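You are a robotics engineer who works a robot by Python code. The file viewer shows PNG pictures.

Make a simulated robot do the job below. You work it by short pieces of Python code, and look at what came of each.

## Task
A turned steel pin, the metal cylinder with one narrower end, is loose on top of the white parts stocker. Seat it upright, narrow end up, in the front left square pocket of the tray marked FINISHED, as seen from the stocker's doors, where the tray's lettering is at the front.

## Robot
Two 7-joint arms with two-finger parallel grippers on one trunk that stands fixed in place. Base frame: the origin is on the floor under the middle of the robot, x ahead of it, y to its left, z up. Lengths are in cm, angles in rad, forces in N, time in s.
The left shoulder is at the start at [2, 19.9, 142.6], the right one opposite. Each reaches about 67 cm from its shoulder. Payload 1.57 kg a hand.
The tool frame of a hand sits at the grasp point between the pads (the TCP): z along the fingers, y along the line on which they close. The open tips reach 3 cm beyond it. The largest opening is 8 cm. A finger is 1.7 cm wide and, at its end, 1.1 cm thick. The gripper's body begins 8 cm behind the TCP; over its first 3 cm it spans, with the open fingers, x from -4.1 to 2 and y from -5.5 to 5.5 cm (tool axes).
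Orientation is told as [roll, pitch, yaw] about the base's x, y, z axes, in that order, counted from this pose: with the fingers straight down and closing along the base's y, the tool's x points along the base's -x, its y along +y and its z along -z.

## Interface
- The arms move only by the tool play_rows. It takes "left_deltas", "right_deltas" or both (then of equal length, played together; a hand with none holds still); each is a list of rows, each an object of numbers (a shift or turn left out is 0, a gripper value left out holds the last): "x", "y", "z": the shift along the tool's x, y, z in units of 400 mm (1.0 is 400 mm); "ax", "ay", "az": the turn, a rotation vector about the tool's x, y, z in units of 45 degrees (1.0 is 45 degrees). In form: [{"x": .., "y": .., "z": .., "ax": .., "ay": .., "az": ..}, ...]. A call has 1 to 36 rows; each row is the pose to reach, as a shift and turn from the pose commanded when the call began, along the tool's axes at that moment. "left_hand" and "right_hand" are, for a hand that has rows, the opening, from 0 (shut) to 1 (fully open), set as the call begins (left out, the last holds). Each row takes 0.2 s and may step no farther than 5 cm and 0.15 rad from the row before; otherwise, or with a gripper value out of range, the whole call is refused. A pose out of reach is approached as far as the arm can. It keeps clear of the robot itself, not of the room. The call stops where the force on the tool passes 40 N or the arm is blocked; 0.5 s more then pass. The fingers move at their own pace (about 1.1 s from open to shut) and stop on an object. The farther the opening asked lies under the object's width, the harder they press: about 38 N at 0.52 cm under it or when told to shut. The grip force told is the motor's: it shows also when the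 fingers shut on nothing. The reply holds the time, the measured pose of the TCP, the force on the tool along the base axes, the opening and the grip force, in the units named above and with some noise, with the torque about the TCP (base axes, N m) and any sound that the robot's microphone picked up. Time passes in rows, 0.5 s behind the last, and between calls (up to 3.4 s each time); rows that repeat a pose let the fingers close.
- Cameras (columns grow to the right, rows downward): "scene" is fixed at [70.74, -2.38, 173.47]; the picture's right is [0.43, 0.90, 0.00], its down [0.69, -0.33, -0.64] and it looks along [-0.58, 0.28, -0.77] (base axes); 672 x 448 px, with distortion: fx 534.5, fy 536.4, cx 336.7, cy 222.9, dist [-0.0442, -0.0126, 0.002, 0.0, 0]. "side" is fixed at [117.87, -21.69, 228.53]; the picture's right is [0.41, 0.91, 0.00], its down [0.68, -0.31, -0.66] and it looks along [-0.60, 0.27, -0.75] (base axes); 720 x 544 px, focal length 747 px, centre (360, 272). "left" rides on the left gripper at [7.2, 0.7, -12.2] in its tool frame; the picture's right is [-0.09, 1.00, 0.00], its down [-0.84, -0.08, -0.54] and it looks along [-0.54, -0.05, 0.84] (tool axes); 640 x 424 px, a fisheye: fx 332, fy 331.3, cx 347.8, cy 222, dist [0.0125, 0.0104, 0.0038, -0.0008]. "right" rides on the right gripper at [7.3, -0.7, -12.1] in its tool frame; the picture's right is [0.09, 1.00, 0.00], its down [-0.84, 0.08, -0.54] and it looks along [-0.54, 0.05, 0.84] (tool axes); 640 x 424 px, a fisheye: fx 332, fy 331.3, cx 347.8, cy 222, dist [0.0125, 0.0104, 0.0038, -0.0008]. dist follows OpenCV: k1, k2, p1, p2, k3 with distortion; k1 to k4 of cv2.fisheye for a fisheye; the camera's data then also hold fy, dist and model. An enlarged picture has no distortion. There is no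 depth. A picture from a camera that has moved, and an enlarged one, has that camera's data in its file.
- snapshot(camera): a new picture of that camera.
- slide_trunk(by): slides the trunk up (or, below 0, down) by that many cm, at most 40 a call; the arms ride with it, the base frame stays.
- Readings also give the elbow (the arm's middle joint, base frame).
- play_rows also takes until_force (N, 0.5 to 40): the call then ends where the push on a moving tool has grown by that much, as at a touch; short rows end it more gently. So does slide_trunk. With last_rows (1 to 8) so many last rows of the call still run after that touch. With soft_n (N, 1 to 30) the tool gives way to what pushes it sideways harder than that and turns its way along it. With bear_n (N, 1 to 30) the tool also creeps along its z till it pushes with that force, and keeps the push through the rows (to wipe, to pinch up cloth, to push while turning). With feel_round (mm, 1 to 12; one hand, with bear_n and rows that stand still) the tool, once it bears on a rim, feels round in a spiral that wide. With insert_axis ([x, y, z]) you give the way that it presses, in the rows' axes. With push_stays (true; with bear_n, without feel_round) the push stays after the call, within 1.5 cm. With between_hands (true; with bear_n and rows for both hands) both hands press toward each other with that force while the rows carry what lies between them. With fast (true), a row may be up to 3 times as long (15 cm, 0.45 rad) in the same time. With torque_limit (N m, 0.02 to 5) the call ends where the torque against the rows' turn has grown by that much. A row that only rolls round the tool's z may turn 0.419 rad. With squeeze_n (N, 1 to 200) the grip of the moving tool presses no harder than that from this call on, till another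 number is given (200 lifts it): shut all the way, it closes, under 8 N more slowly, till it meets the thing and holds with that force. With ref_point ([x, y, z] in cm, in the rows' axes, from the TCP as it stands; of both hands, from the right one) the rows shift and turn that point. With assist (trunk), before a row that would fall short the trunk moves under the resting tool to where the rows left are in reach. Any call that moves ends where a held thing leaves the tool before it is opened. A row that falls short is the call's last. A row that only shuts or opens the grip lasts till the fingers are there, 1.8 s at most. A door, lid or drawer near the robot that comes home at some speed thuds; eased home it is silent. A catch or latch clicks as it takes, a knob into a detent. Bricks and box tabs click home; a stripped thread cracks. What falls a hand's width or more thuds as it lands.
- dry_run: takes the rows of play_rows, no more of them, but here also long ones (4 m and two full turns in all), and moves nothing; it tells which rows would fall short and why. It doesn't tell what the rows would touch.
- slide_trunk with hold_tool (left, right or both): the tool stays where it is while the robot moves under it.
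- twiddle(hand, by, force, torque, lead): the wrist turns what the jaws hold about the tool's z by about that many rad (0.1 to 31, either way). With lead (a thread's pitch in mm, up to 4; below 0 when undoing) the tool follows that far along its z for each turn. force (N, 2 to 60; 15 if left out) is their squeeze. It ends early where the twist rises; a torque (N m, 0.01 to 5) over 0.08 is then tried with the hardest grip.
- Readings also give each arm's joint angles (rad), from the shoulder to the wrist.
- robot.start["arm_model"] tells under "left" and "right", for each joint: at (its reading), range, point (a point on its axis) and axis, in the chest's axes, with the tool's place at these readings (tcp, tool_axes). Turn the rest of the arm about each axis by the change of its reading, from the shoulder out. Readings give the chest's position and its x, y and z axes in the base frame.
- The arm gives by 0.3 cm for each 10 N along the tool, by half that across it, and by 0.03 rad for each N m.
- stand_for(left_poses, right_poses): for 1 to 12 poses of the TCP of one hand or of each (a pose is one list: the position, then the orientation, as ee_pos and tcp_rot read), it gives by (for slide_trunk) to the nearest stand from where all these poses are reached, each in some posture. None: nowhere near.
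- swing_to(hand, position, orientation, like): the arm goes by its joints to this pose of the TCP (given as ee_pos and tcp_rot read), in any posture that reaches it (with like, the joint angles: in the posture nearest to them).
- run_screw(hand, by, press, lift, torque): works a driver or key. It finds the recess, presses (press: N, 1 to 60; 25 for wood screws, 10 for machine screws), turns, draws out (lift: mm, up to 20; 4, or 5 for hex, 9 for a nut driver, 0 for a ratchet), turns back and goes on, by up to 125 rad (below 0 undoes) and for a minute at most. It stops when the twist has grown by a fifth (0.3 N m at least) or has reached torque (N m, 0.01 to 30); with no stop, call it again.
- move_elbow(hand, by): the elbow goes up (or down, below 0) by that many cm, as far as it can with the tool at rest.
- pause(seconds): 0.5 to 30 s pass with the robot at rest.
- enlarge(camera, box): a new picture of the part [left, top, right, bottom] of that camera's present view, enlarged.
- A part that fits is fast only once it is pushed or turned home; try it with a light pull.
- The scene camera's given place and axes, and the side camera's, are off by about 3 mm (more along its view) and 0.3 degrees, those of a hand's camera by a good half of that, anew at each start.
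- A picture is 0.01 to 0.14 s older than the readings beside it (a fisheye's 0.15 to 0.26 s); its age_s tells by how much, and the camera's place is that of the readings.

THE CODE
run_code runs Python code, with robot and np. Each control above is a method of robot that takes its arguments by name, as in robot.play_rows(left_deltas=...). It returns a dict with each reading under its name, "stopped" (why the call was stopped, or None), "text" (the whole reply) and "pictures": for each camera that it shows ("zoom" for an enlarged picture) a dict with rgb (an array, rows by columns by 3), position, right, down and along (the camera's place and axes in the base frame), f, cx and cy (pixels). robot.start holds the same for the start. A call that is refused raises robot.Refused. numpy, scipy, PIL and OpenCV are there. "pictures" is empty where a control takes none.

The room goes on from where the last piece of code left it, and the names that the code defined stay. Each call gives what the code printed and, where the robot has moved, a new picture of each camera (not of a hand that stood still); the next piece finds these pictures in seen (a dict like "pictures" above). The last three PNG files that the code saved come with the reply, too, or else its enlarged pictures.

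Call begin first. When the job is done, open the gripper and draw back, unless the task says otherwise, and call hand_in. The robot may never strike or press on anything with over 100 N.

Request:
begin()

```text
The code runs in /workdir/runs/start0.
t: 0.0
left_ee_pos: [25.76, 35.6, 124.48]
left_tcp_rot: [-0.001, 0.0, 0.0]
left_contact_force: [-0.7, 0.1, 0.8]
left_wrist_torque: [0.02, 0.02, -0.02]
left_grip_width: 7.99
left_finger_force: 0.1
left_joint angles: [0.333, 1.445, -0.131, 2.042, 1.557, -1.806, 0.497]
left_elbow: [5.54, 43.57, 140.11]
right_ee_pos: [29.28, 3.81, 127.14]
right_tcp_rot: [0.001, 0.0, -0.001]
right_contact_force: [0.3, 0.3, -0.2]
right_wrist_torque: [0.0, -0.02, -0.02]
right_grip_width: 8.02
right_finger_force: 0.0
right_joint angles: [1.464, -0.021, -1.218, 1.55, -1.691, 1.92, -1.611]
right_elbow: [25.92, -16.89, 140.7]
trunk travel left (down, up): [-80.1, 43.9]
chest position: [-0.07, 0.07, 142.44]
chest axes: [[1.0, 0.0, 0.0], [0.0, 1.0, 0.0], [0.0, 0.0, 1.0]]
at 0 s; pictures: scene, right, left, side
```

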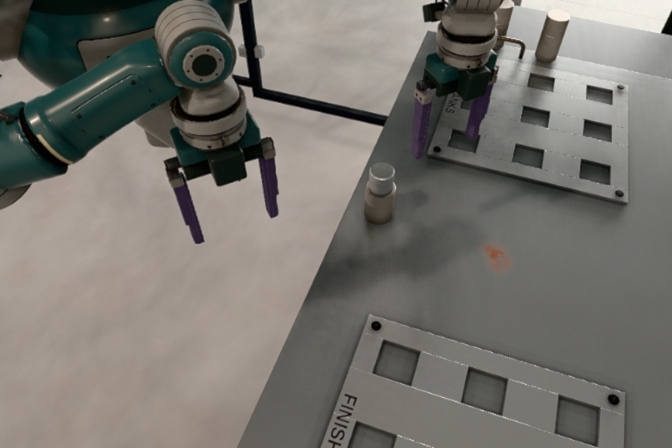

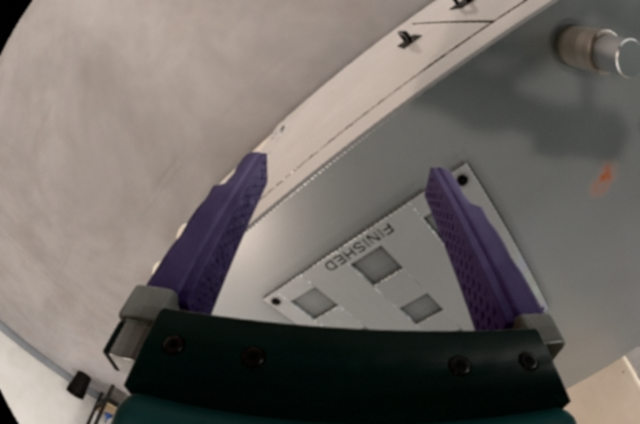

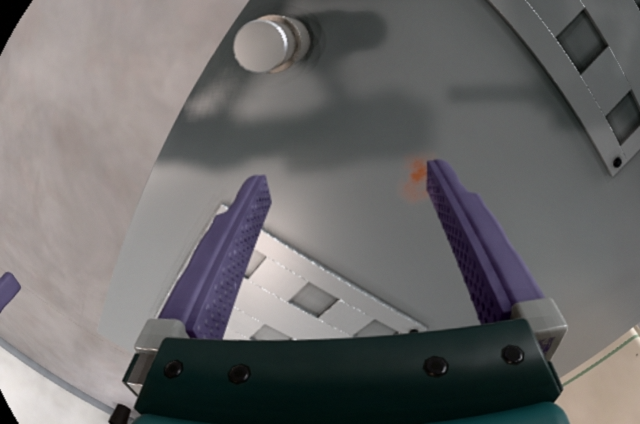

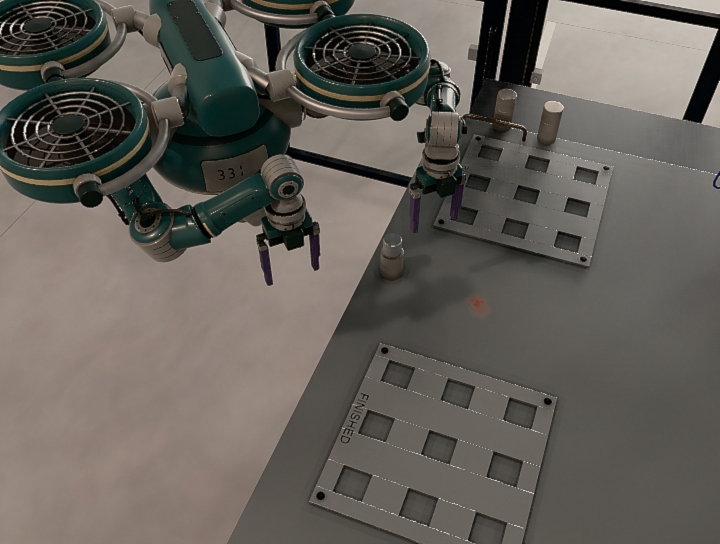

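```python
print(robot.start.keys())
for k,v in robot.start['pictures'].items():
    print(k,{a:(b if a!='rgb' else b.shape) for a,b in v.items()})
print(robot.start['arm_model'])
z1=robot.enlarge(camera='side',box=[290,320,580,544])
z2=robot.enlarge(camera='scene',box=[320,140,440,240])
z3=robot.enlarge(camera='side',box=[350,220,440,295])
for z in (z1,z2,z3):
    print({a:(b if a!='rgb' else b.shape) for a,b in z['pictures']['zoom'].items()})
```

```text
dict_keys(['stopped', 'text', 't', 'left_ee_pos', 'left_tcp_rot', 'left_contact_force', 'left_wrist_torque', 'left_grip_width', 'left_finger_force', 'left_joint angles', 'left_elbow', 'right_ee_pos', 'right_tcp_rot', 'right_contact_force', 'right_wrist_torque', 'right_grip_width', 'right_finger_force', 'right_joint angles', 'right_elbow', 'trunk travel left (down, up)', 'chest position', 'chest axes', 'pictures', 'arm_model'])
scene {'position': array([ 70.74,  -2.38, 173.47]), 'right': array([0.4307, 0.9025, 0.    ]), 'down': array([ 0.6937, -0.3311, -0.6396]), 'along': array([-0.5773,  0.2755, -0.7687]), 'f': 534.5, 'cx': 336.7, 'cy': 222.9, 'fy': 536.4, 'dist': array([-0.0442, -0.0126,  0.002 ,  0.    ,  0.    ]), 'model': 'radial', 'age_s': 0.097, 'rgb': (448, 672, 3)}
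right {'position': array([ 21.97,   3.03, 139.26]), 'right': array([-0.0923,  0.9958, -0.0013]), 'down': array([0.8374, 0.0782, 0.541 ]), 'along': array([ 0.5387,  0.0489, -0.841 ]), 'f': 332.0, 'cx': 347.8, 'cy': 222.0, 'fy': 331.3, 'dist': array([ 0.0125,  0.0104,  0.0038, -0.0008]), 'model': 'fisheye', 'age_s': 0.198, 'rgb': (424, 640, 3)}
left {'position': array([ 18.42,  36.29, 136.51]), 'right': array([9.190e-02, 9.957e-01, 6.000e-04]), 'down': array([ 0.8364, -0.0776,  0.5427]), 'along': array([ 0.5404, -0.0494, -0.8399]), 'f': 332.0, 'cx': 347.8, 'cy': 222.0, 'fy': 331.3, 'dist': array([ 0.0125,  0.0104,  0.0038, -0.0008]), 'model': 'fisheye', 'age_s': 0.186, 'rgb': (424, 640, 3)}
side {'position': array([117.87, -21.69, 228.53]), 'right': array([0.409 , 0.9125, 0.    ]), 'down': array([ 0.6842, -0.3066, -0.6617]), 'along': array([-0.6038,  0.2706, -0.7498]), 'f': 747.3, 'cx': 360.0, 'cy': 272.0, 'age_s': 0.076, 'rgb': (544, 720, 3)}
{'left': {'at': [0.33283, 1.44531, -0.13003, 2.04134, 1.55648, -1.80676, 0.49759], 'range': [[-1.15192, 2.96706], [-0.40143, 2.56563], [-2.56563, 2.56563], [0.03491, 2.51327], [-2.86234, 2.86234], [-2.00713, 2.00713], [-3.00197, 3.00197]], 'point': [[2.0, 13.78, 0.0], [2.0, 19.89, 0.0], [2.29, 27.01, -0.85], [5.54, 43.58, -2.3], [12.84, 42.6, -0.68], [25.66, 35.63, 2.83], [25.66, 35.63, -2.67]], 'axis': [[0.0, -1.0, 0.0], [0.9451, 0.0, 0.3266], [-0.0409, -0.9921, 0.1183], [0.1988, -0.1241, -0.9722], [-0.8542, 0.4643, -0.2339], [-0.4776, -0.8786, -0.0002], [-0.0001, -0.0001, 1.0]], 'slides': [False, False, False, False, False, False, False], 'tcp': [25.67, 35.63, -18.17], 'tool_axes': [[-1.0, 0.0004, -0.0001], [0.0004, 1.0, 0.0001], [0.0001, 0.0001, -1.0]]}, 'right': {'at': [1.4652, -0.02042, -1.21894, 1.54933, -1.69105, 1.92039, -1.61164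], 'range': [[-1.15192, 2.96706], [-0.40143, 2.56563], [-2.56563, 2.56563], [0.03491, 2.51327], [-2.86234, 2.86234], [-2.00713, 2.00713], [-3.00197, 3.00197]], 'point': [[2.0, -13.78, 0.0], [2.0, -19.89, 0.0], [9.13, -19.75, -0.76], [25.83, -16.95, -1.62], [28.7, -10.31, 0.51], [29.28, 3.78, 5.65], [29.28, 3.78, 0.15]], 'axis': [[0.0, -1.0, 0.0], [-0.1055, 0.0, -0.9944], [0.9942, 0.0205, -0.1054], [0.106, -0.3446, 0.9328], [0.0386, 0.9388, 0.3424], [-0.9992, 0.0411, 0.0001], [-0.0001, -0.0001, -1.0]], 'slides': [False, False, False, False, False, False, False], 'tcp': [29.28, 3.78, -15.35], 'tool_axes': [[-1.0, 0.0002, 0.0001], [0.0002, 1.0, -0.0001], [-0.0001, -0.0001, -1.0]]}}
{'position': array([117.87, -21.69, 228.53]), 'right': array([0.409 , 0.9125, 0.    ]), 'down': array([ 0.6842, -0.3066, -0.6617]), 'along': array([-0.6038,  0.2706, -0.7498]), 'f': 1814.9, 'cx': 177.9, 'cy': -116.6, 'age_s': 0.076, 'rgb': (544, 720, 3)}
{'position': array([ 70.74,  -2.38, 173.47]), 'right': array([0.4307, 0.9025, 0.    ]), 'down': array([ 0.6937, -0.3311, -0.6396]), 'along': array([-0.5773,  0.2755, -0.7687]), 'f': 2395.3, 'cx': 141.3, 'cy': 371.7, 'age_s': 0.097, 'rgb': (448, 672, 3)}
{'position': array([117.87, -21.69, 228.53]), 'right': array([0.409 , 0.9125, 0.    ]), 'down': array([ 0.6842, -0.3066, -0.6617]), 'along': array([-0.6038,  0.2706, -0.7498]), 'f': 5420.5, 'cx': 106.1, 'cy': 377.2, 'age_s': 0.076, 'rgb': (544, 720, 3)}
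at 0 s; pictures: 002_zoom.png, 003_zoom.png, 004_zoom.png
```

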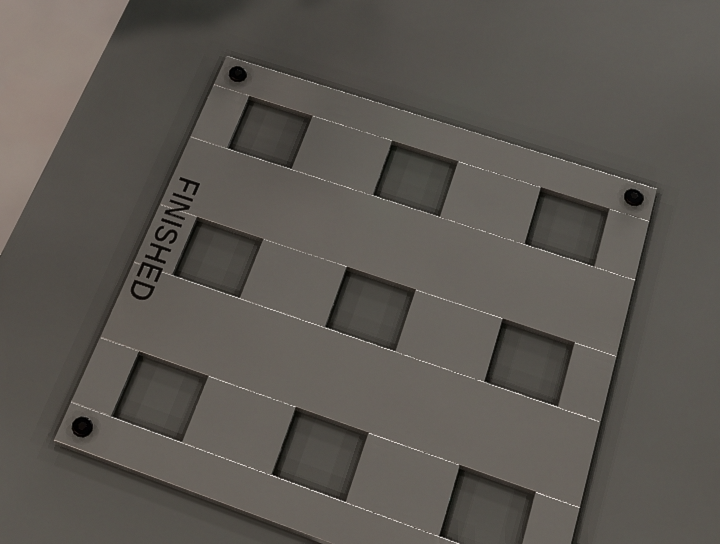

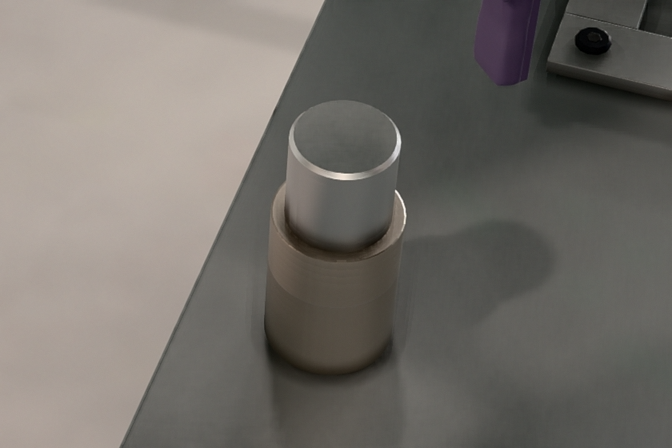

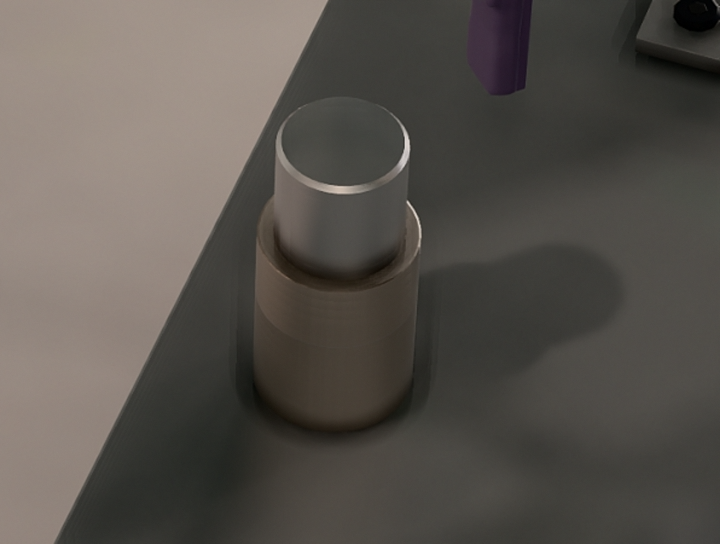

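```python
import cv2
from scipy.spatial.transform import Rotation as Rot
from PIL import Image
def ray(c,u,v):
    fx=c['f'];fy=c.get('fy',fx)
    K=np.array([[fx,0,c['cx']],[0,fy,c['cy']],[0,0,1.]])
    p=np.array([[[u,v]]],float)
    m=c.get('model')
    if m=='fisheye': x,y=cv2.fisheye.undistortPoints(p,K,np.array(c['dist']))[0,0]
    elif m=='radial': x,y=cv2.undistortPoints(p,K,np.array(c['dist']))[0,0]
    else: x,y=(u-c['cx'])/fx,(v-c['cy'])/fy
    d=x*np.array(c['right'])+y*np.array(c['down'])+np.array(c['along'])
    return np.array(c['position'],float),d/np.linalg.norm(d)
def proj(c,P):
    P=np.atleast_2d(np.array(P,float))-c['position']
    Q=np.stack([P@c['right'],P@c['down'],P@c['along']],1)
    fx=c['f'];fy=c.get('fy',fx)
    K=np.array([[fx,0,c['cx']],[0,fy,c['cy']],[0,0,1.]])
    m=c.get('model')
    if m=='fisheye': return cv2.fisheye.projectPoints(Q[:,None,:],np.zeros(3),np.zeros(3),K,np.array(c['dist']))[0][:,0]
    d=np.array(c['dist']) if m=='radial' else np.zeros(5)
    return cv2.projectPoints(Q,np.zeros(3),np.zeros(3),K,d)[0][:,0]
def tri(obs):
    A=np.zeros((3,3));b=np.zeros(3);R=[]
    for c,u,v in obs:
        o,d=ray(c,u,v);M=np.eye(3)-np.outer(d,d);A+=M;b+=M@o;R.append((o,M))
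    p=np.linalg.solve(A,b)
    return p.round(2),[round(float(np.linalg.norm(M@(p-o))),2) for o,M in R]
def onz(c,u,v,z):
    o,d=ray(c,u,v);return o+d*(z-o[2])/d[2]
S=robot.start['pictures']
Z1,Z2,Z3=[z['pictures']['zoom'] for z in (z1,z2,z3)]
print('pin top',tri([(Z2,345,138),(Z3,343,143),(S['left'],260,45),(S['right'],630,57)]))
print('screw FL',tri([(Z1,237.5,74),(S['scene'],376,326),(S['right'],462,180)]))
print('screw FR',tri([(Z1,82,427),(S['right'],276,301)]))
print('screw BL',tri([(Z1,634,197),(S['scene'],613.5,399),(S['left'],617,162)]))
print('rust',tri([(S['side'],478,304),(S['scene'],495,255),(S['left'],417,175),(S['right'],604,177)]))
print('tray corner',tri([(Z1,226,56),(S['scene'],369,314),(S['right'],467,162)]))
```

```text
pin top (array([ 18.33,  30.37, 112.28]), [0.51, 0.31, 0.39, 0.57])
screw FL (array([ 37.96,  19.54, 102.27]), [0.13, 0.3, 0.41])
screw FR (array([ 61.89,  -4.67, 102.48]), [0.35, 0.35])
screw BL (array([49.39, 65.59, 83.34]), [10.98, 12.49, 21.79])
rust (array([ 34.75,  43.38, 101.91]), [0.3, 0.59, 0.58, 0.54])
tray corner (array([ 35.55,  19.65, 101.89]), [0.07, 0.31, 0.34])
at 0 s; pictures: none, as the robot has not moved
```

```python
for z in (102.0,102.4):
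    c=np.array([onz(Z1,u,v,z) for u,v in [(248,96),(312,116),(294,168),(229,147)]])
    print(c.round(2),c.mean(0),np.linalg.norm(c-np.roll(c,1,0),axis=1))
    c=np.array([onz(S['scene'],u,v,z) for u,v in [(383,339),(421,351),(412,386),(372,373)]])
    print(c.round(2),c.mean(0),np.linalg.norm(c-np.roll(c,1,0),axis=1))
for Z,l,r,l2,r2 in ((Z2,288,402,266,405),(Z3,275,411,256,421)):
    d=(np.array([18.33,30.37,112.28])-Z['position'])@Z['along']
    print((r-l)*d/Z['f'],(r2-l2)*(d+3)/Z['f'])
print(onz(Z3,343,143,112.28),onz(Z2,345,138,112.28))
a=robot.enlarge(camera='left',box=[200,0,350,100])
b=robot.enlarge(camera='right',box=[520,0,640,100])
c=robot.enlarge(camera='side',box=[410,70,650,280])
```

```text
[[ 40.2   19.59 102.  ]
 [ 44.21  23.6  102.  ]
 [ 48.15  19.95 102.  ]
 [ 44.14  15.97 102.  ]] [ 44.17327552  19.77730429 102.        ] [5.35599665 5.66653333 5.37125857 5.64780748]
[[ 40.05  19.84 102.  ]
 [ 44.13  23.9  102.  ]
 [ 48.14  20.03 102.  ]
 [ 44.03  15.9  102.  ]] [ 44.08805423  19.91605833 102.        ] [5.60642003 5.76267829 5.57760481 5.82421095]
[[ 40.44  19.46 102.4 ]
 [ 44.44  23.46 102.4 ]
 [ 48.37  19.82 102.4 ]
 [ 44.37  15.85 102.4 ]] [ 44.40625339  19.64621346 102.4       ] [5.33906471 5.64861968 5.35427838 5.62995304]
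[[ 40.22  19.71 102.4 ]
 [ 44.28  23.76 102.4 ]
 [ 48.27  19.9  102.4 ]
 [ 44.18  15.79 102.4 ]] [ 44.23721861  19.79127278 102.4       ] [5.57504228 5.730426   5.54638832 5.79161428]
4.108039282762075 5.183016018452802
4.048360034683148 5.002933266303846
[ 18.66132509  30.49076462 112.28      ] [ 18.03525063  30.93583568 112.28      ]
at 0 s; pictures: 005_zoom.png, 006_zoom.png, 007_zoom.png
```

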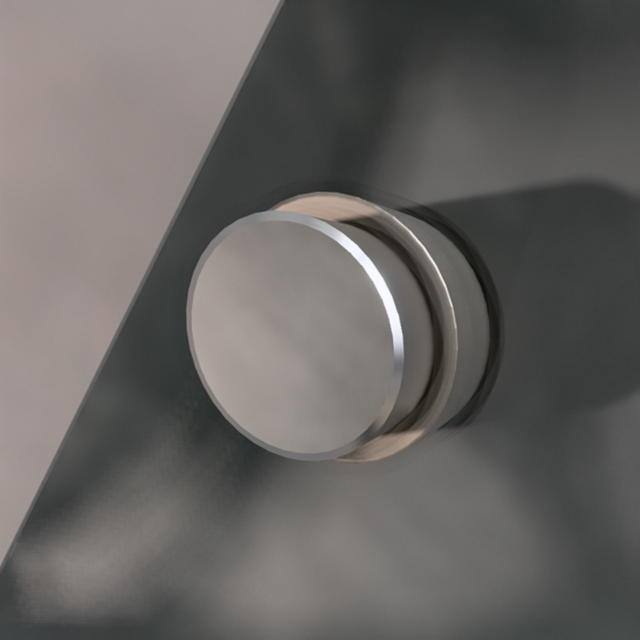

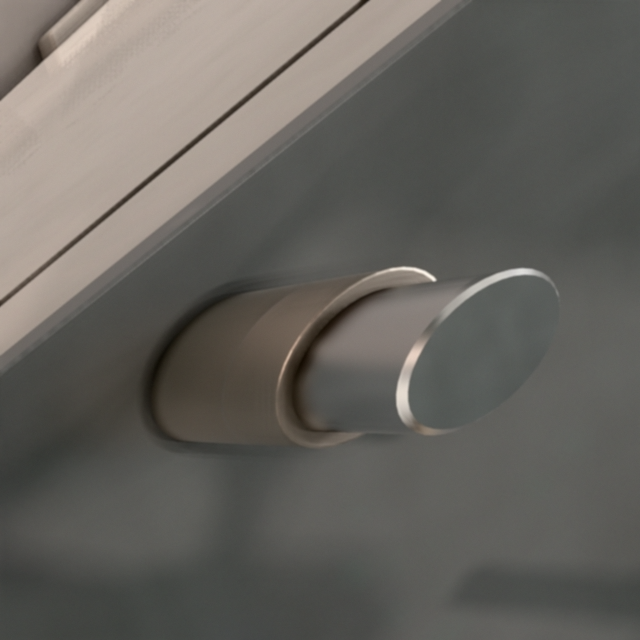

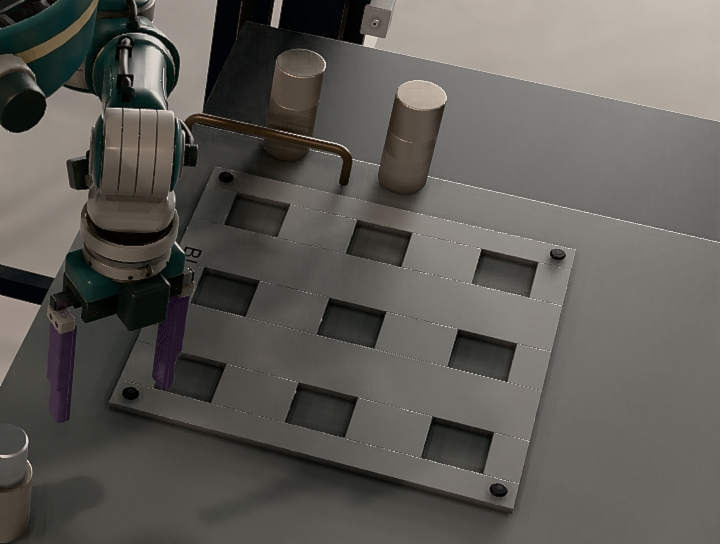

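```python
R0=np.diag([-1.,1,-1])
def Rm(rpy): return Rot.from_euler('xyz',rpy).as_matrix()@R0
last=robot.start
cmd={'left':[np.array(last['left_ee_pos'],float),Rm([0,0,0])],'right':[np.array(last['right_ee_pos'],float),Rm([0,0,0])]}
def rows_to(hand,pos,rpy,step=2.5,astep=0.1,hold=0,ease=True):
    p0,Ra=cmd[hand]
    Rb=Rm(rpy) if rpy is not None else Ra
    d=Ra.T@(np.array(pos,float)-p0); rv=Rot.from_matrix(Ra.T@Rb).as_rotvec()
    n=max(1,int(np.ceil(max(np.linalg.norm(d)/step,np.linalg.norm(rv)/astep)*(1.5 if ease else 1))))
    ts=np.arange(1,n+1)/n
    if ease: ts=ts*ts*(3-2*ts)
    ts=list(ts)+[1.0]*hold
    rows=[dict(zip(['x','y','z','ax','ay','az'],[float(x) for x in list(d*t/40)+list(rv*t/(np.pi/4))])) for t in ts]
    return rows,Rb
def show(r,hand='left'):
    print('stopped',r['stopped'],'|',*[f"{k}={r[hand+'_'+k]}" for k in ('ee_pos','tcp_rot','contact_force','wrist_torque','grip_width','finger_force')])
def move(hand,pos,rpy=None,step=2.5,astep=0.1,hold=0,ease=True,grip=None,**kw):
    global last
    rows,Rb=rows_to(hand,pos,rpy,step,astep,hold,ease)
    a={hand+'_deltas':rows}
    if grip is not None: a[hand+'_hand']=grip
    r=robot.play_rows(**a,**kw); last=r
    if r['stopped'] is None: cmd[hand]=[np.array(pos,float),Rb]
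    else: cmd[hand]=[np.array(r[hand+'_ee_pos'],float),Rm(r[hand+'_tcp_rot'])]
    show(r,hand); return r
print(robot.stand_for(left_poses=[[18.3,30.4,110,0,0,0],[18.3,30.4,120,0,0,0],[44.2,19.8,109,0,0,0],[44.2,19.8,120,0,0,0]])['text'])
for p in ([18.3,30.4,120],[18.3,30.4,109],[44.2,19.8,109]):
    print(robot.dry_run(left_deltas=rows_to('left',p,[0,0,0])[0])['text'])
```

```text
by: None
every row is in reach
every row is in reach
every row is in reach
at 0 s; pictures: scene, side
```

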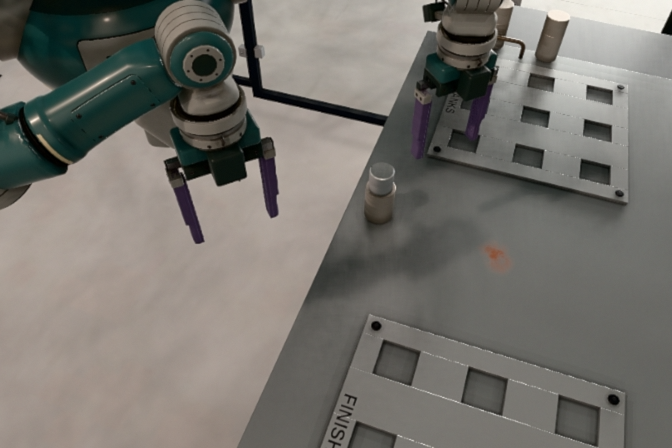

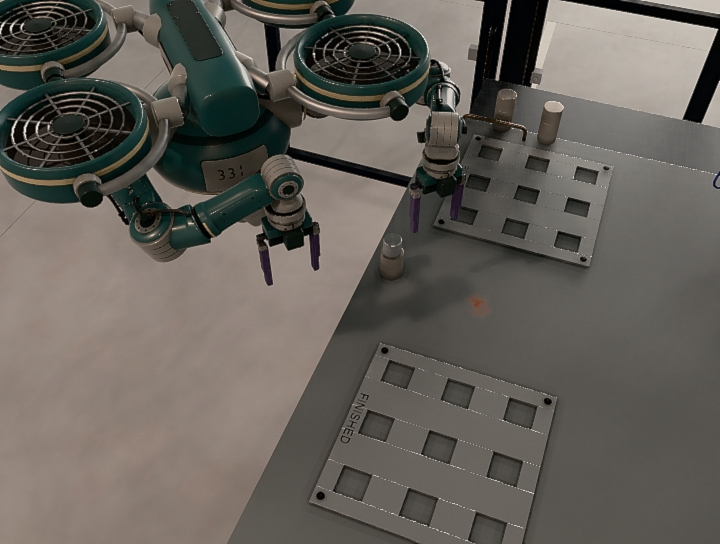

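```python
for p in [[18.3,30.4,110,0,0,0],[18.3,30.4,120,0,0,0],[44.2,19.8,109,0,0,0],[44.2,19.8,114,0,0,0],[44.2,19.8,120,0,0,0]]:
    print(p,robot.stand_for(left_poses=[p])['text'],'|',robot.dry_run(left_deltas=rows_to('left',p[:3],p[3:])[0])['text'])
```

```text
[18.3, 30.4, 110, 0, 0, 0] by: 0.0 | every row is in reach
[18.3, 30.4, 120, 0, 0, 0] by: 0.0 | every row is in reach
[44.2, 19.8, 109, 0, 0, 0] by: -10.0 | every row is in reach
[44.2, 19.8, 114, 0, 0, 0] by: -10.0 | every row is in reach
[44.2, 19.8, 120, 0, 0, 0] by: 0.0 | every row is in reach
at 0 s; pictures: scene, side
```

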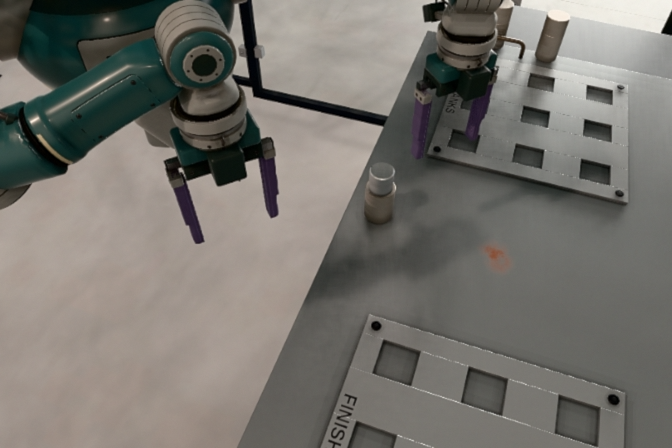

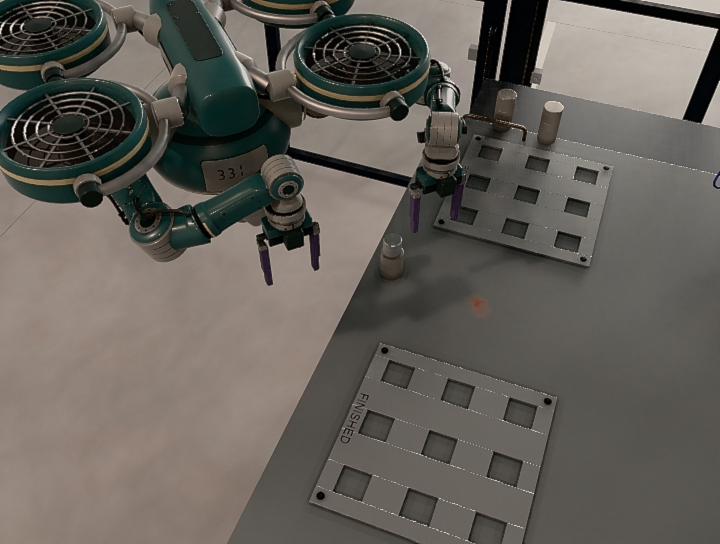

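```python
move('right',[29.3,-6,127.1],[0,0,0])
move('left',[42,19.8,119],[0,0,0],hold=2)
print(last['chest position'],last['left_joint angles'])
L1=robot.snapshot(camera='left')['pictures']['left']
print(proj(L1,[44.2,19.8,102.2]))
u,v=proj(L1,[44.2,19.8,102.2])[0]
P1=robot.enlarge(camera='left',box=[int(u-75),int(v-75),int(u+75),int(v+75)])['pictures']['zoom']
print({a:(b if a!='rgb' else b.shape) for a,b in P1.items()})
```

```text
stopped None | ee_pos=[29.27, -5.91, 127.15] tcp_rot=[0.003, 0.0, -0.001] contact_force=[0.0, -0.6, 1.0] wrist_torque=[-0.01, 0.04, -0.02] grip_width=8.02 finger_force=0.1
stopped None | ee_pos=[41.98, 19.92, 119.03] tcp_rot=[-0.001, 0.0, 0.0] contact_force=[0.4, 0.2, -0.3] wrist_torque=[0.0, 0.01, 0.04] grip_width=7.99 finger_force=0.1
[-0.02, 0.0, 142.56] [1.225, 0.552, -1.068, 1.283, 1.192, -1.775, 0.616]
[[349.2826875  137.60661248]]
{'position': array([ 34.68,  20.56, 131.1 ]), 'right': array([9.420e-02, 9.956e-01, 2.000e-04]), 'down': array([ 0.8362, -0.0793,  0.5427]), 'along': array([ 0.5403, -0.0509, -0.8399]), 'f': 1275.6, 'cx': 314.4, 'cy': 678.6, 'age_s': 0.207, 'rgb': (640, 640, 3)}
at 5 s; pictures: scene, right, left, side, 027_zoom.png
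```

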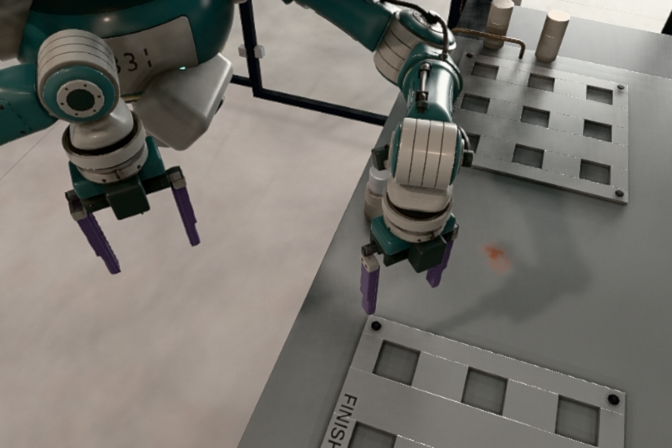

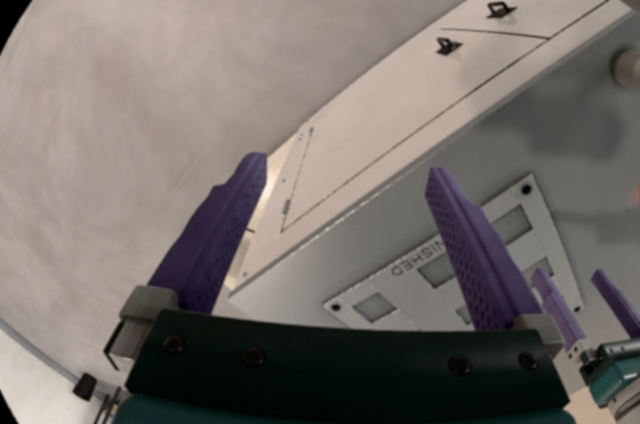

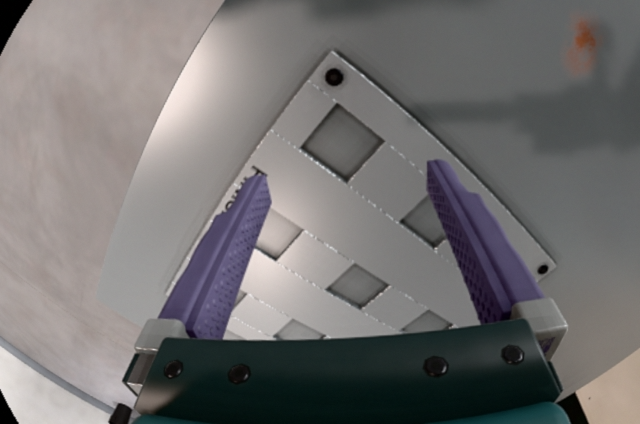

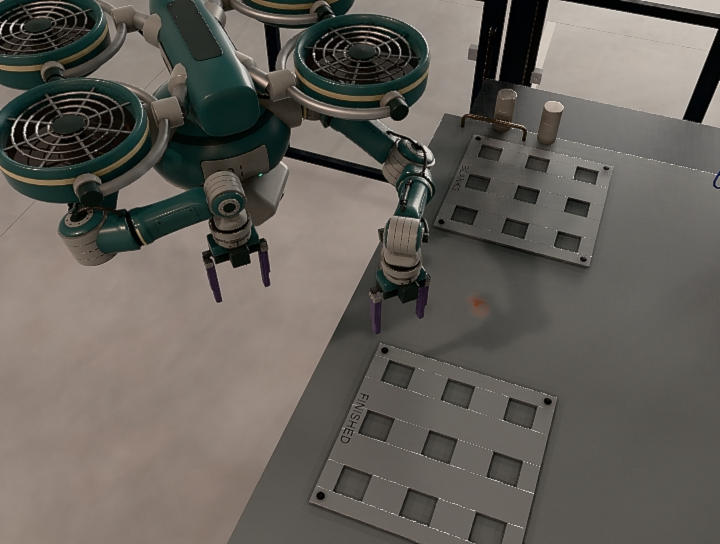

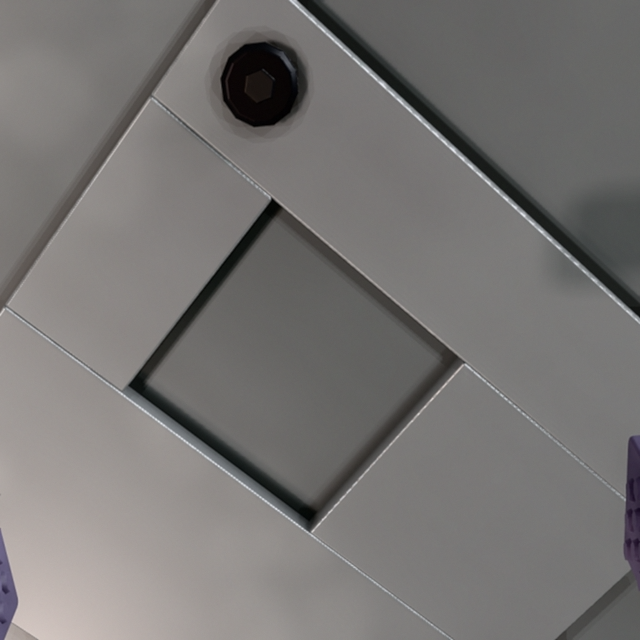

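```python
def zoom_at(cam,P,half):
    c=robot.snapshot(camera=cam)['pictures'][cam]
    u,v=proj(c,P)[0]
    H,W=c['rgb'].shape[:2]
    b=[int(max(0,u-half)),int(max(0,v-half)),int(min(W,u+half)),int(min(H,v+half))]
    return robot.enlarge(camera=cam,box=b)['pictures']['zoom']
PK=np.array([44.2,19.6,102.2])
move('left',[44.2,19.6,110],[0,0,0],hold=3)
print(last['chest position'],last['left_joint angles'])
P2=zoom_at('left',PK,80)
move('left',[38,24,111],[0,0,-0.6],hold=3)
P3=zoom_at('left',PK,80)
move('left',[38,15,111],[0,0,0.6],hold=3)
P4=zoom_at('left',PK,80)
```

```text
stopped None | ee_pos=[44.11, 19.76, 109.64] tcp_rot=[-0.001, 0.0, 0.0] contact_force=[0.3, 0.6, 0.2] wrist_torque=[-0.01, 0.02, -0.03] grip_width=7.99 finger_force=0.2
[-0.02, 0.0, 142.56] [1.114, 0.387, -1.122, 0.897, 1.082, -1.504, 0.429]
stopped None | ee_pos=[37.86, 24.13, 110.89] tcp_rot=[0.002, -0.002, -0.597] contact_force=[0.0, 0.3, 0.6] wrist_torque=[0.0, 0.0, -0.01] grip_width=7.99 finger_force=0.0
stopped None | ee_pos=[37.8, 15.04, 110.88] tcp_rot=[0.005, 0.001, 0.6] contact_force=[1.1, -0.1, 0.8] wrist_torque=[0.03, -0.01, 0.01] grip_width=7.99 finger_force=0.1
at 14 s; pictures: scene, left, side, 031_zoom.png, 034_zoom.png, 037_zoom.png
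```

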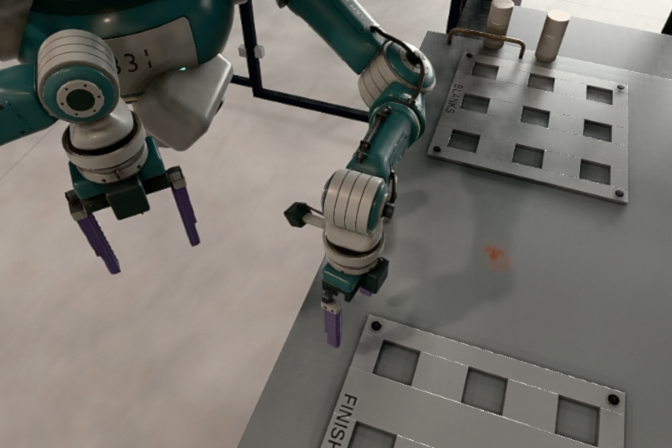

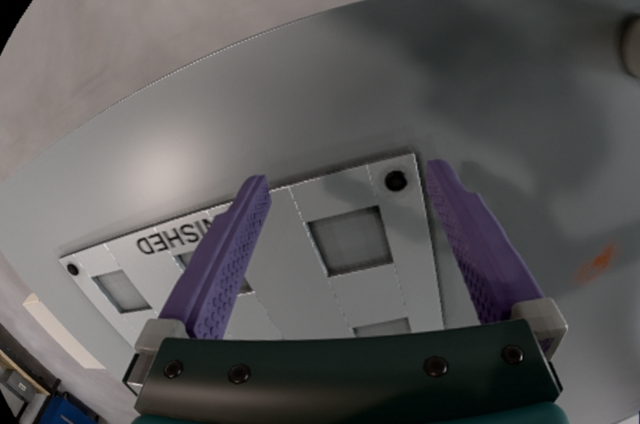

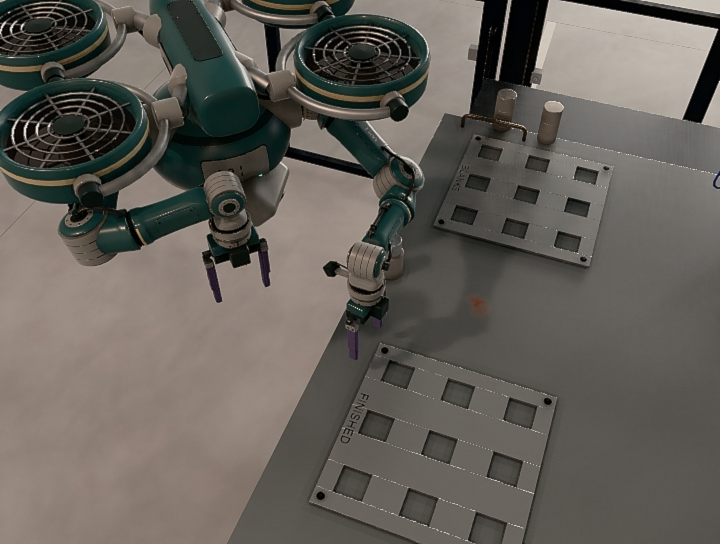

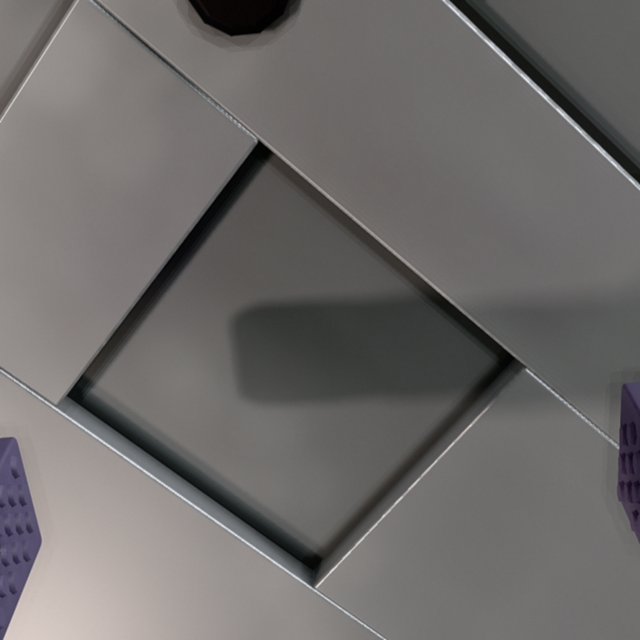

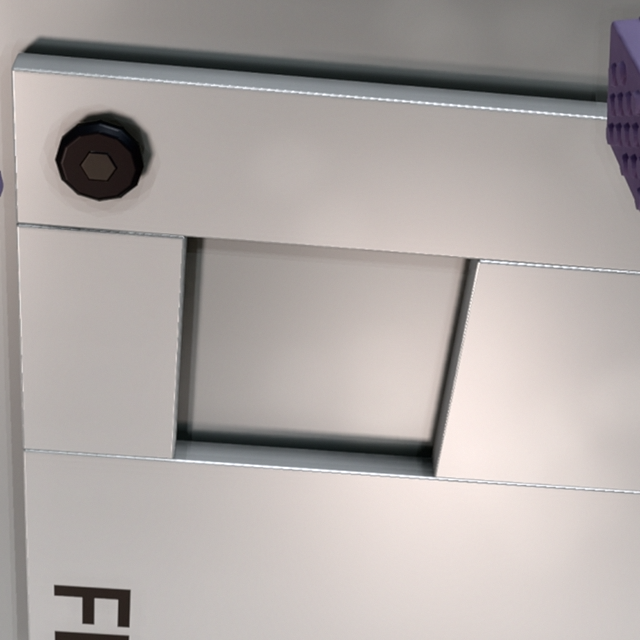

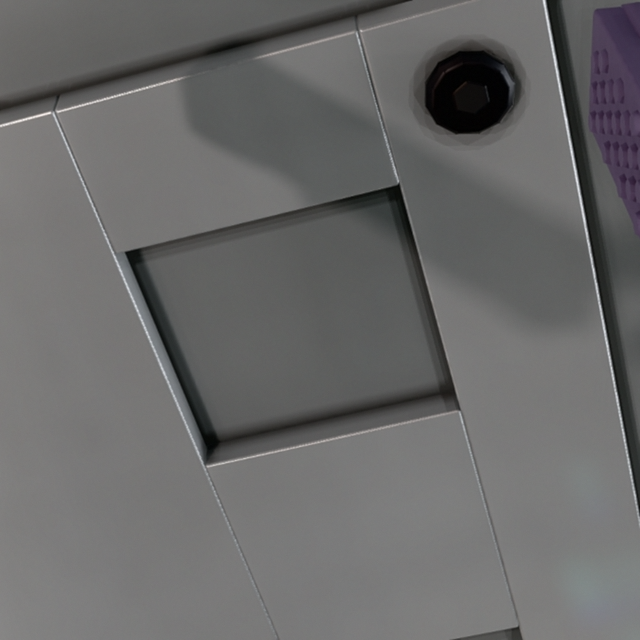

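```python
cs={'A':[(272,198),(258,139),(185,236),(399,184)],'B':[(465,363),(526,367),(479,260),(460,410)],'C':[(311,531),(314,587),(435,478),(206,466)],'D':[(123,390),(57,407),(173,459),(114,253)]}
C=[]
for k,v in cs.items():
    p,e=tri([(c,*uv) for c,uv in zip((P1,P2,P3,P4),v)]);print(k,p,e);C.append(p)
C=np.array(C);print(C.mean(0),np.linalg.norm(C-np.roll(C,1,0),axis=1))
for i,c in enumerate((P1,P2,P3,P4)):
    print(np.mean([onz(c,*cs[k][i],C.mean(0)[2]) for k in cs],0))
move('left',[36,20,121],[0,0,0])
PIN=np.array([18.3,30.4,112.3])
move('left',[23,30.4,121],[0,0,0],hold=3)
Q1=zoom_at('left',PIN-[0,0,2],80)
move('left',[18.3,30.4,118],[0,0,0],hold=3)
Q2=zoom_at('left',PIN-[0,0,2],100)
print(last['chest position'],last['left_joint angles'])
```

```text
A [ 40.64  19.08 102.9 ] [0.04, 0.09, 0.08, 0.15]
B [ 44.6   23.04 102.9 ] [0.05, 0.09, 0.08, 0.16]
C [ 48.46  19.16 102.97] [0.03, 0.09, 0.1, 0.15]
D [ 44.55  15.19 102.9 ] [0.03, 0.08, 0.11, 0.14]
[ 44.5625  19.1175 102.9175] [5.51545102 5.60028571 5.47347239 5.57260262]
[ 44.59646316  19.13795581 102.9175    ]
[ 44.59690819  19.03016874 102.9175    ]
[ 44.67771066  19.11062819 102.9175    ]
[ 44.40031053  19.14140547 102.9175    ]
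stopped None | ee_pos=[35.77, 20.09, 120.9] tcp_rot=[0.001, 0.0, 0.003] contact_force=[0.5, 0.0, -0.5] wrist_torque=[0.01, 0.0, 0.0] grip_width=7.99 finger_force=0.0
stopped None | ee_pos=[22.89, 30.29, 120.92] tcp_rot=[0.003, 0.001, 0.005] contact_force=[0.2, -0.1, -0.5] wrist_torque=[0.01, 0.01, -0.02] grip_width=7.99 finger_force=0.0
stopped None | ee_pos=[18.1, 30.38, 118.08] tcp_rot=[0.003, 0.001, 0.005] contact_force=[-0.8, 0.6, 0.7] wrist_torque=[0.02, 0.0, 0.02] grip_width=7.99 finger_force=0.1
[0.09, 0.07, 142.61] [0.927, 1.737, -1.182, 2.496, 1.433, -1.344, 0.799]
at 20 s; pictures: scene, left, side, 042_zoom.png, 045_zoom.png
```

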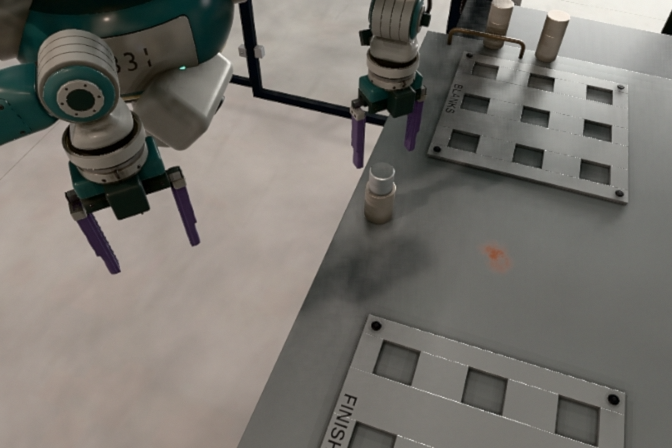

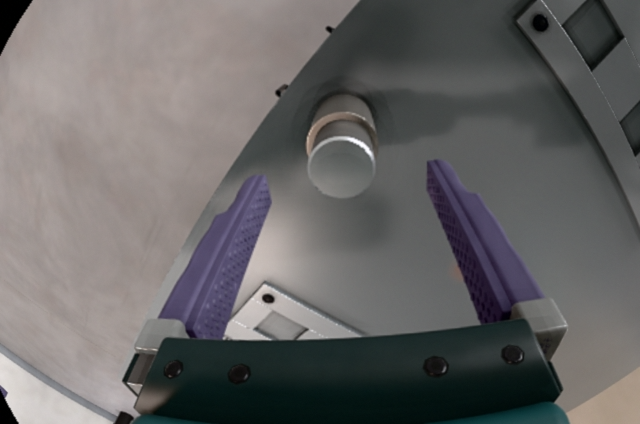

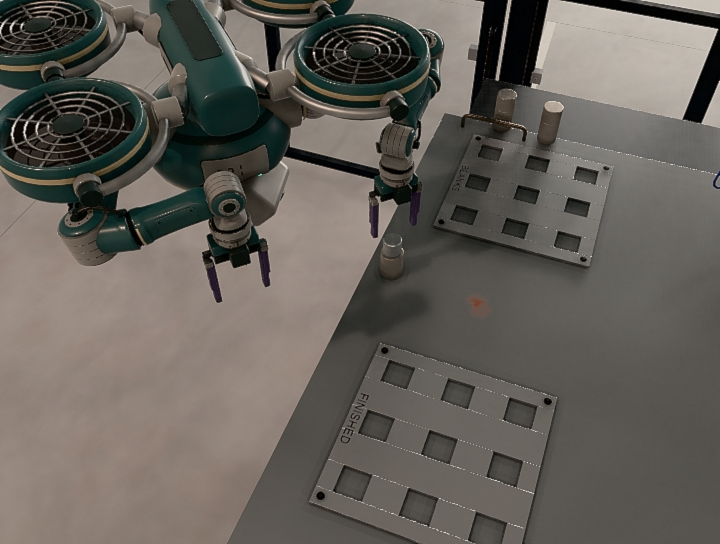

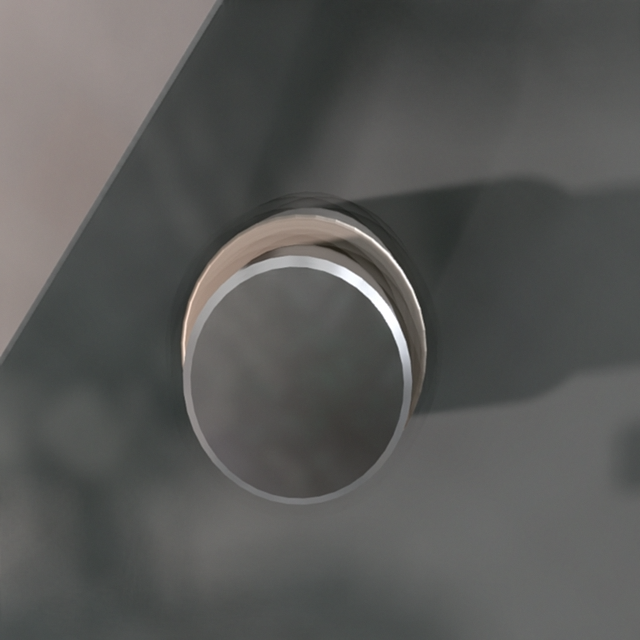

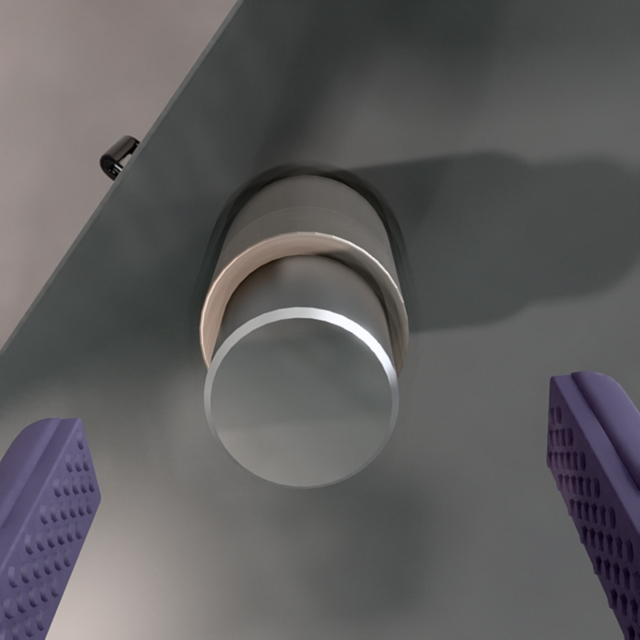

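```python
from scipy.optimize import least_squares
Q0=a['pictures']['zoom']
top=[(Q1,[(183,385),(412,380),(298,255),(300,504)]),(Q2,[(204,395),(399,395),(302,307),(303,489)]),(Q0,[(186,315),(404,345),(277,211),(313,461)])]
def res(p,obs): return [np.linalg.norm(onz(c,u,v,p[2])[:2]-p[:2])-p[3] for c,pts in obs for u,v in pts]
f=least_squares(res,[18.3,30.3,112.3,2],args=(top,));print(f.x,f.fun.round(2))
cx,cy=f.x[:2]
sh=[(Q1,[(181,345),(427,345),(305,214)]),(Q2,[(200,330),(410,335),(305,232)]),(Q0,[(325,191),(457,325),(365,462)])]
g=least_squares(res,[cx,cy,108,2.5],args=(sh,));print(g.x,g.fun.round(2))
bt=[(Q2,[(310,174)]),(Q0,[(490,330)])]
h=least_squares(lambda p:res([g.x[0],g.x[1],p[0],g.x[3]],bt),[102]);print(h.x,h.fun)
```

```text
[ 18.7183514   29.95560866 112.18036624   2.00783297] [ 0.06 -0.06  0.03 -0.03 -0.02  0.01 -0.02  0.04 -0.04  0.04 -0.   -0.02]
[ 18.70979915  29.97123614 108.44906841   2.50732097] [ 0.06 -0.06  0.01 -0.03  0.03 -0.03 -0.01  0.06 -0.03]
[101.95333123] [-0.03167459  0.05668201]
at 20 s; pictures: none, as the robot has not moved
```

```python
off=np.array([0.2,0.02,0])
move('left',np.array([18.71,29.96,116.5])+off,[0,0,0],hold=2)
move('left',np.array([18.71,29.96,107.8])+off,[0,0,0],step=1,hold=3,until_force=6)
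G0=zoom_at('left',[18.71,29.96,108],130)
print(last['text'])
```

```text
stopped None | ee_pos=[18.77, 30.0, 116.35] tcp_rot=[0.003, 0.001, 0.005] contact_force=[-0.7, 0.6, 0.9] wrist_torque=[-0.02, 0.01, 0.02] grip_width=7.99 finger_force=0.0
stopped None | ee_pos=[18.94, 29.95, 107.67] tcp_rot=[0.001, 0.001, 0.005] contact_force=[-0.9, 0.2, 0.4] wrist_torque=[-0.01, 0.02, -0.01] grip_width=7.99 finger_force=0.1
t: 25.5
left_ee_pos: [18.94, 29.95, 107.67]
left_tcp_rot: [0.001, 0.001, 0.005]
left_contact_force: [-0.9, 0.2, 0.4]
left_mean force: [-0.18, 0.12, 0.28]
left_wrist_torque: [-0.01, 0.02, -0.01]
left_grip_width: 7.99
left_finger_force: 0.1
left_joint angles: [0.695, 1.497, -1.377, 2.276, 1.044, -1.114, 0.901]
left_elbow: [5.14, 43.37, 139.62]
right_ee_pos: [29.29, -5.88, 127.15]
right_tcp_rot: [0.001, 0.0, -0.001]
right_contact_force: [0.7, -0.2, 1.0]
right_mean force: [0.11, -0.07, 0.36]
right_wrist_torque: [-0.01, 0.04, 0.0]
right_grip_width: 8.02
right_finger_force: 0.1
right_joint angles: [1.604, 0.421, -1.384, 1.899, -1.477, 1.751, -1.651]
right_elbow: [25.07, -27.09, 143.73]
left joints allow a turn about the tool's z of: [3.84, -2.094]
trunk travel left (down, up): [-80.1, 43.9]
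chest position: [0.09, 0.07, 142.61]
chest axes: [[1.0, 0.0, 0.0], [0.0, 1.0, 0.0], [0.0, 0.0, 1.0]]
at 26 s; pictures: scene, left, side, 050_zoom.png
```

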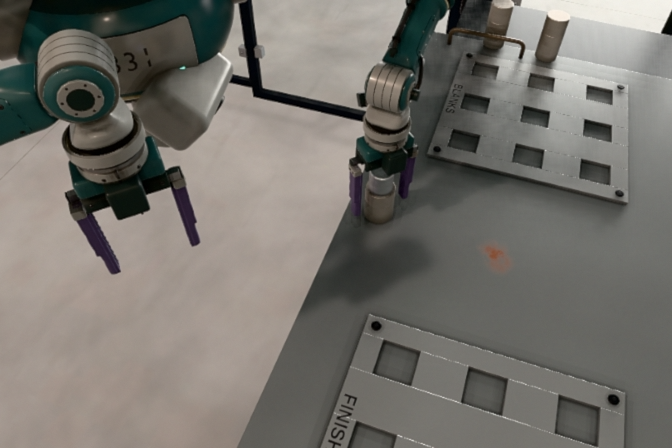

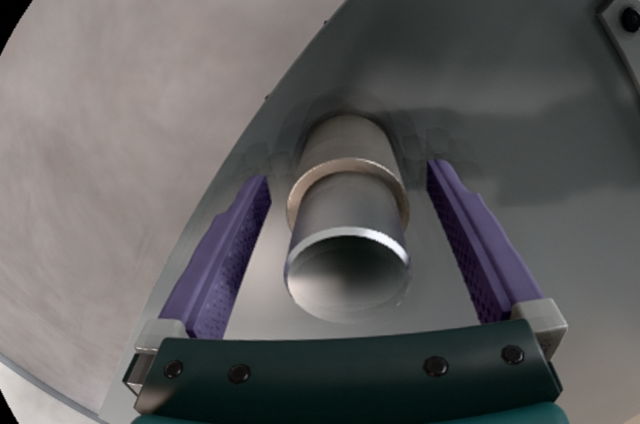

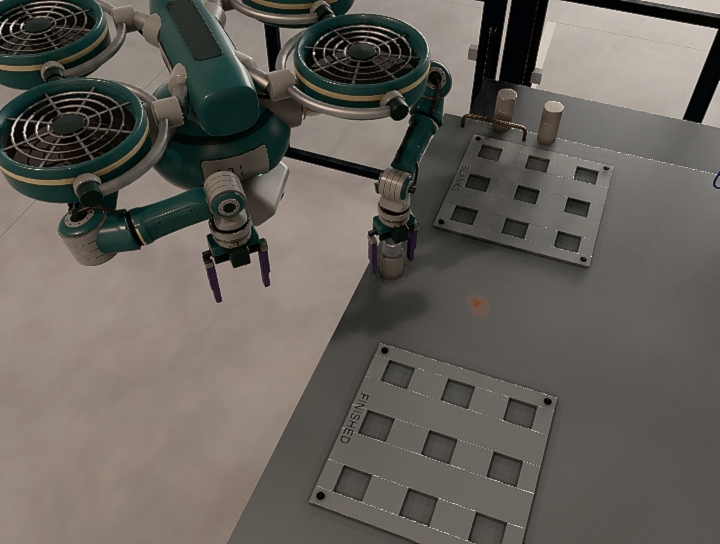

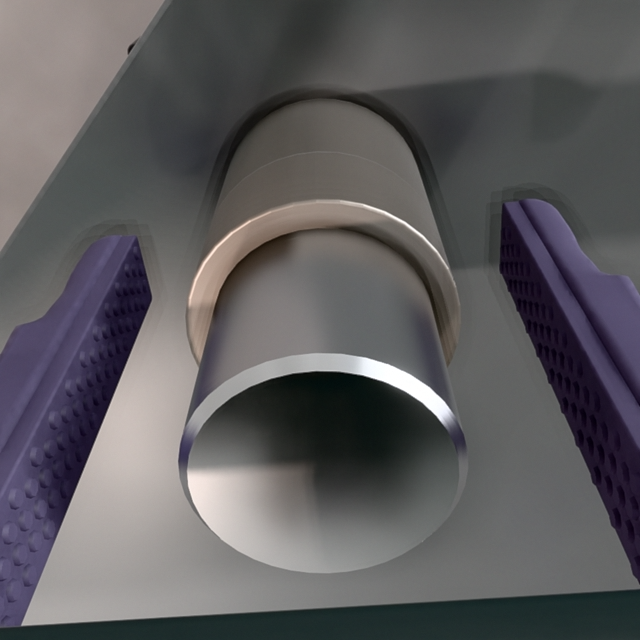

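```python
for z in (104.67,):
    T=np.array([onz(G0,u,v,z) for u,v in [(137,237),(150,300),(503,203),(500,270)]]);print(T.round(2),T.mean(0))
ob=[(G0,[(187,315),(460,305),(325,200),(215,247),(430,243)])]
print(least_squares(lambda p:res([p[0],p[1],p[2],2.5],ob),[18.7,30,108.4]).x)
ob=[(G0,[(179,465),(468,460),(325,353),(230,381),(415,378)])]
print(least_squares(lambda p:res([p[0],p[1],p[2],2.0],ob),[18.7,30,112.2]).x)
```

```text
[[ 18.06  25.84 104.67]
 [ 19.69  25.78 104.67]
 [ 17.97  34.01 104.67]
 [ 19.62  34.02 104.67]] [ 18.83457101  29.91490646 104.67      ]
[ 18.57039857  30.01708462 108.37158903]
[ 18.54980459  30.00956762 112.22005298]
at 26 s; pictures: none, as the robot has not moved
```

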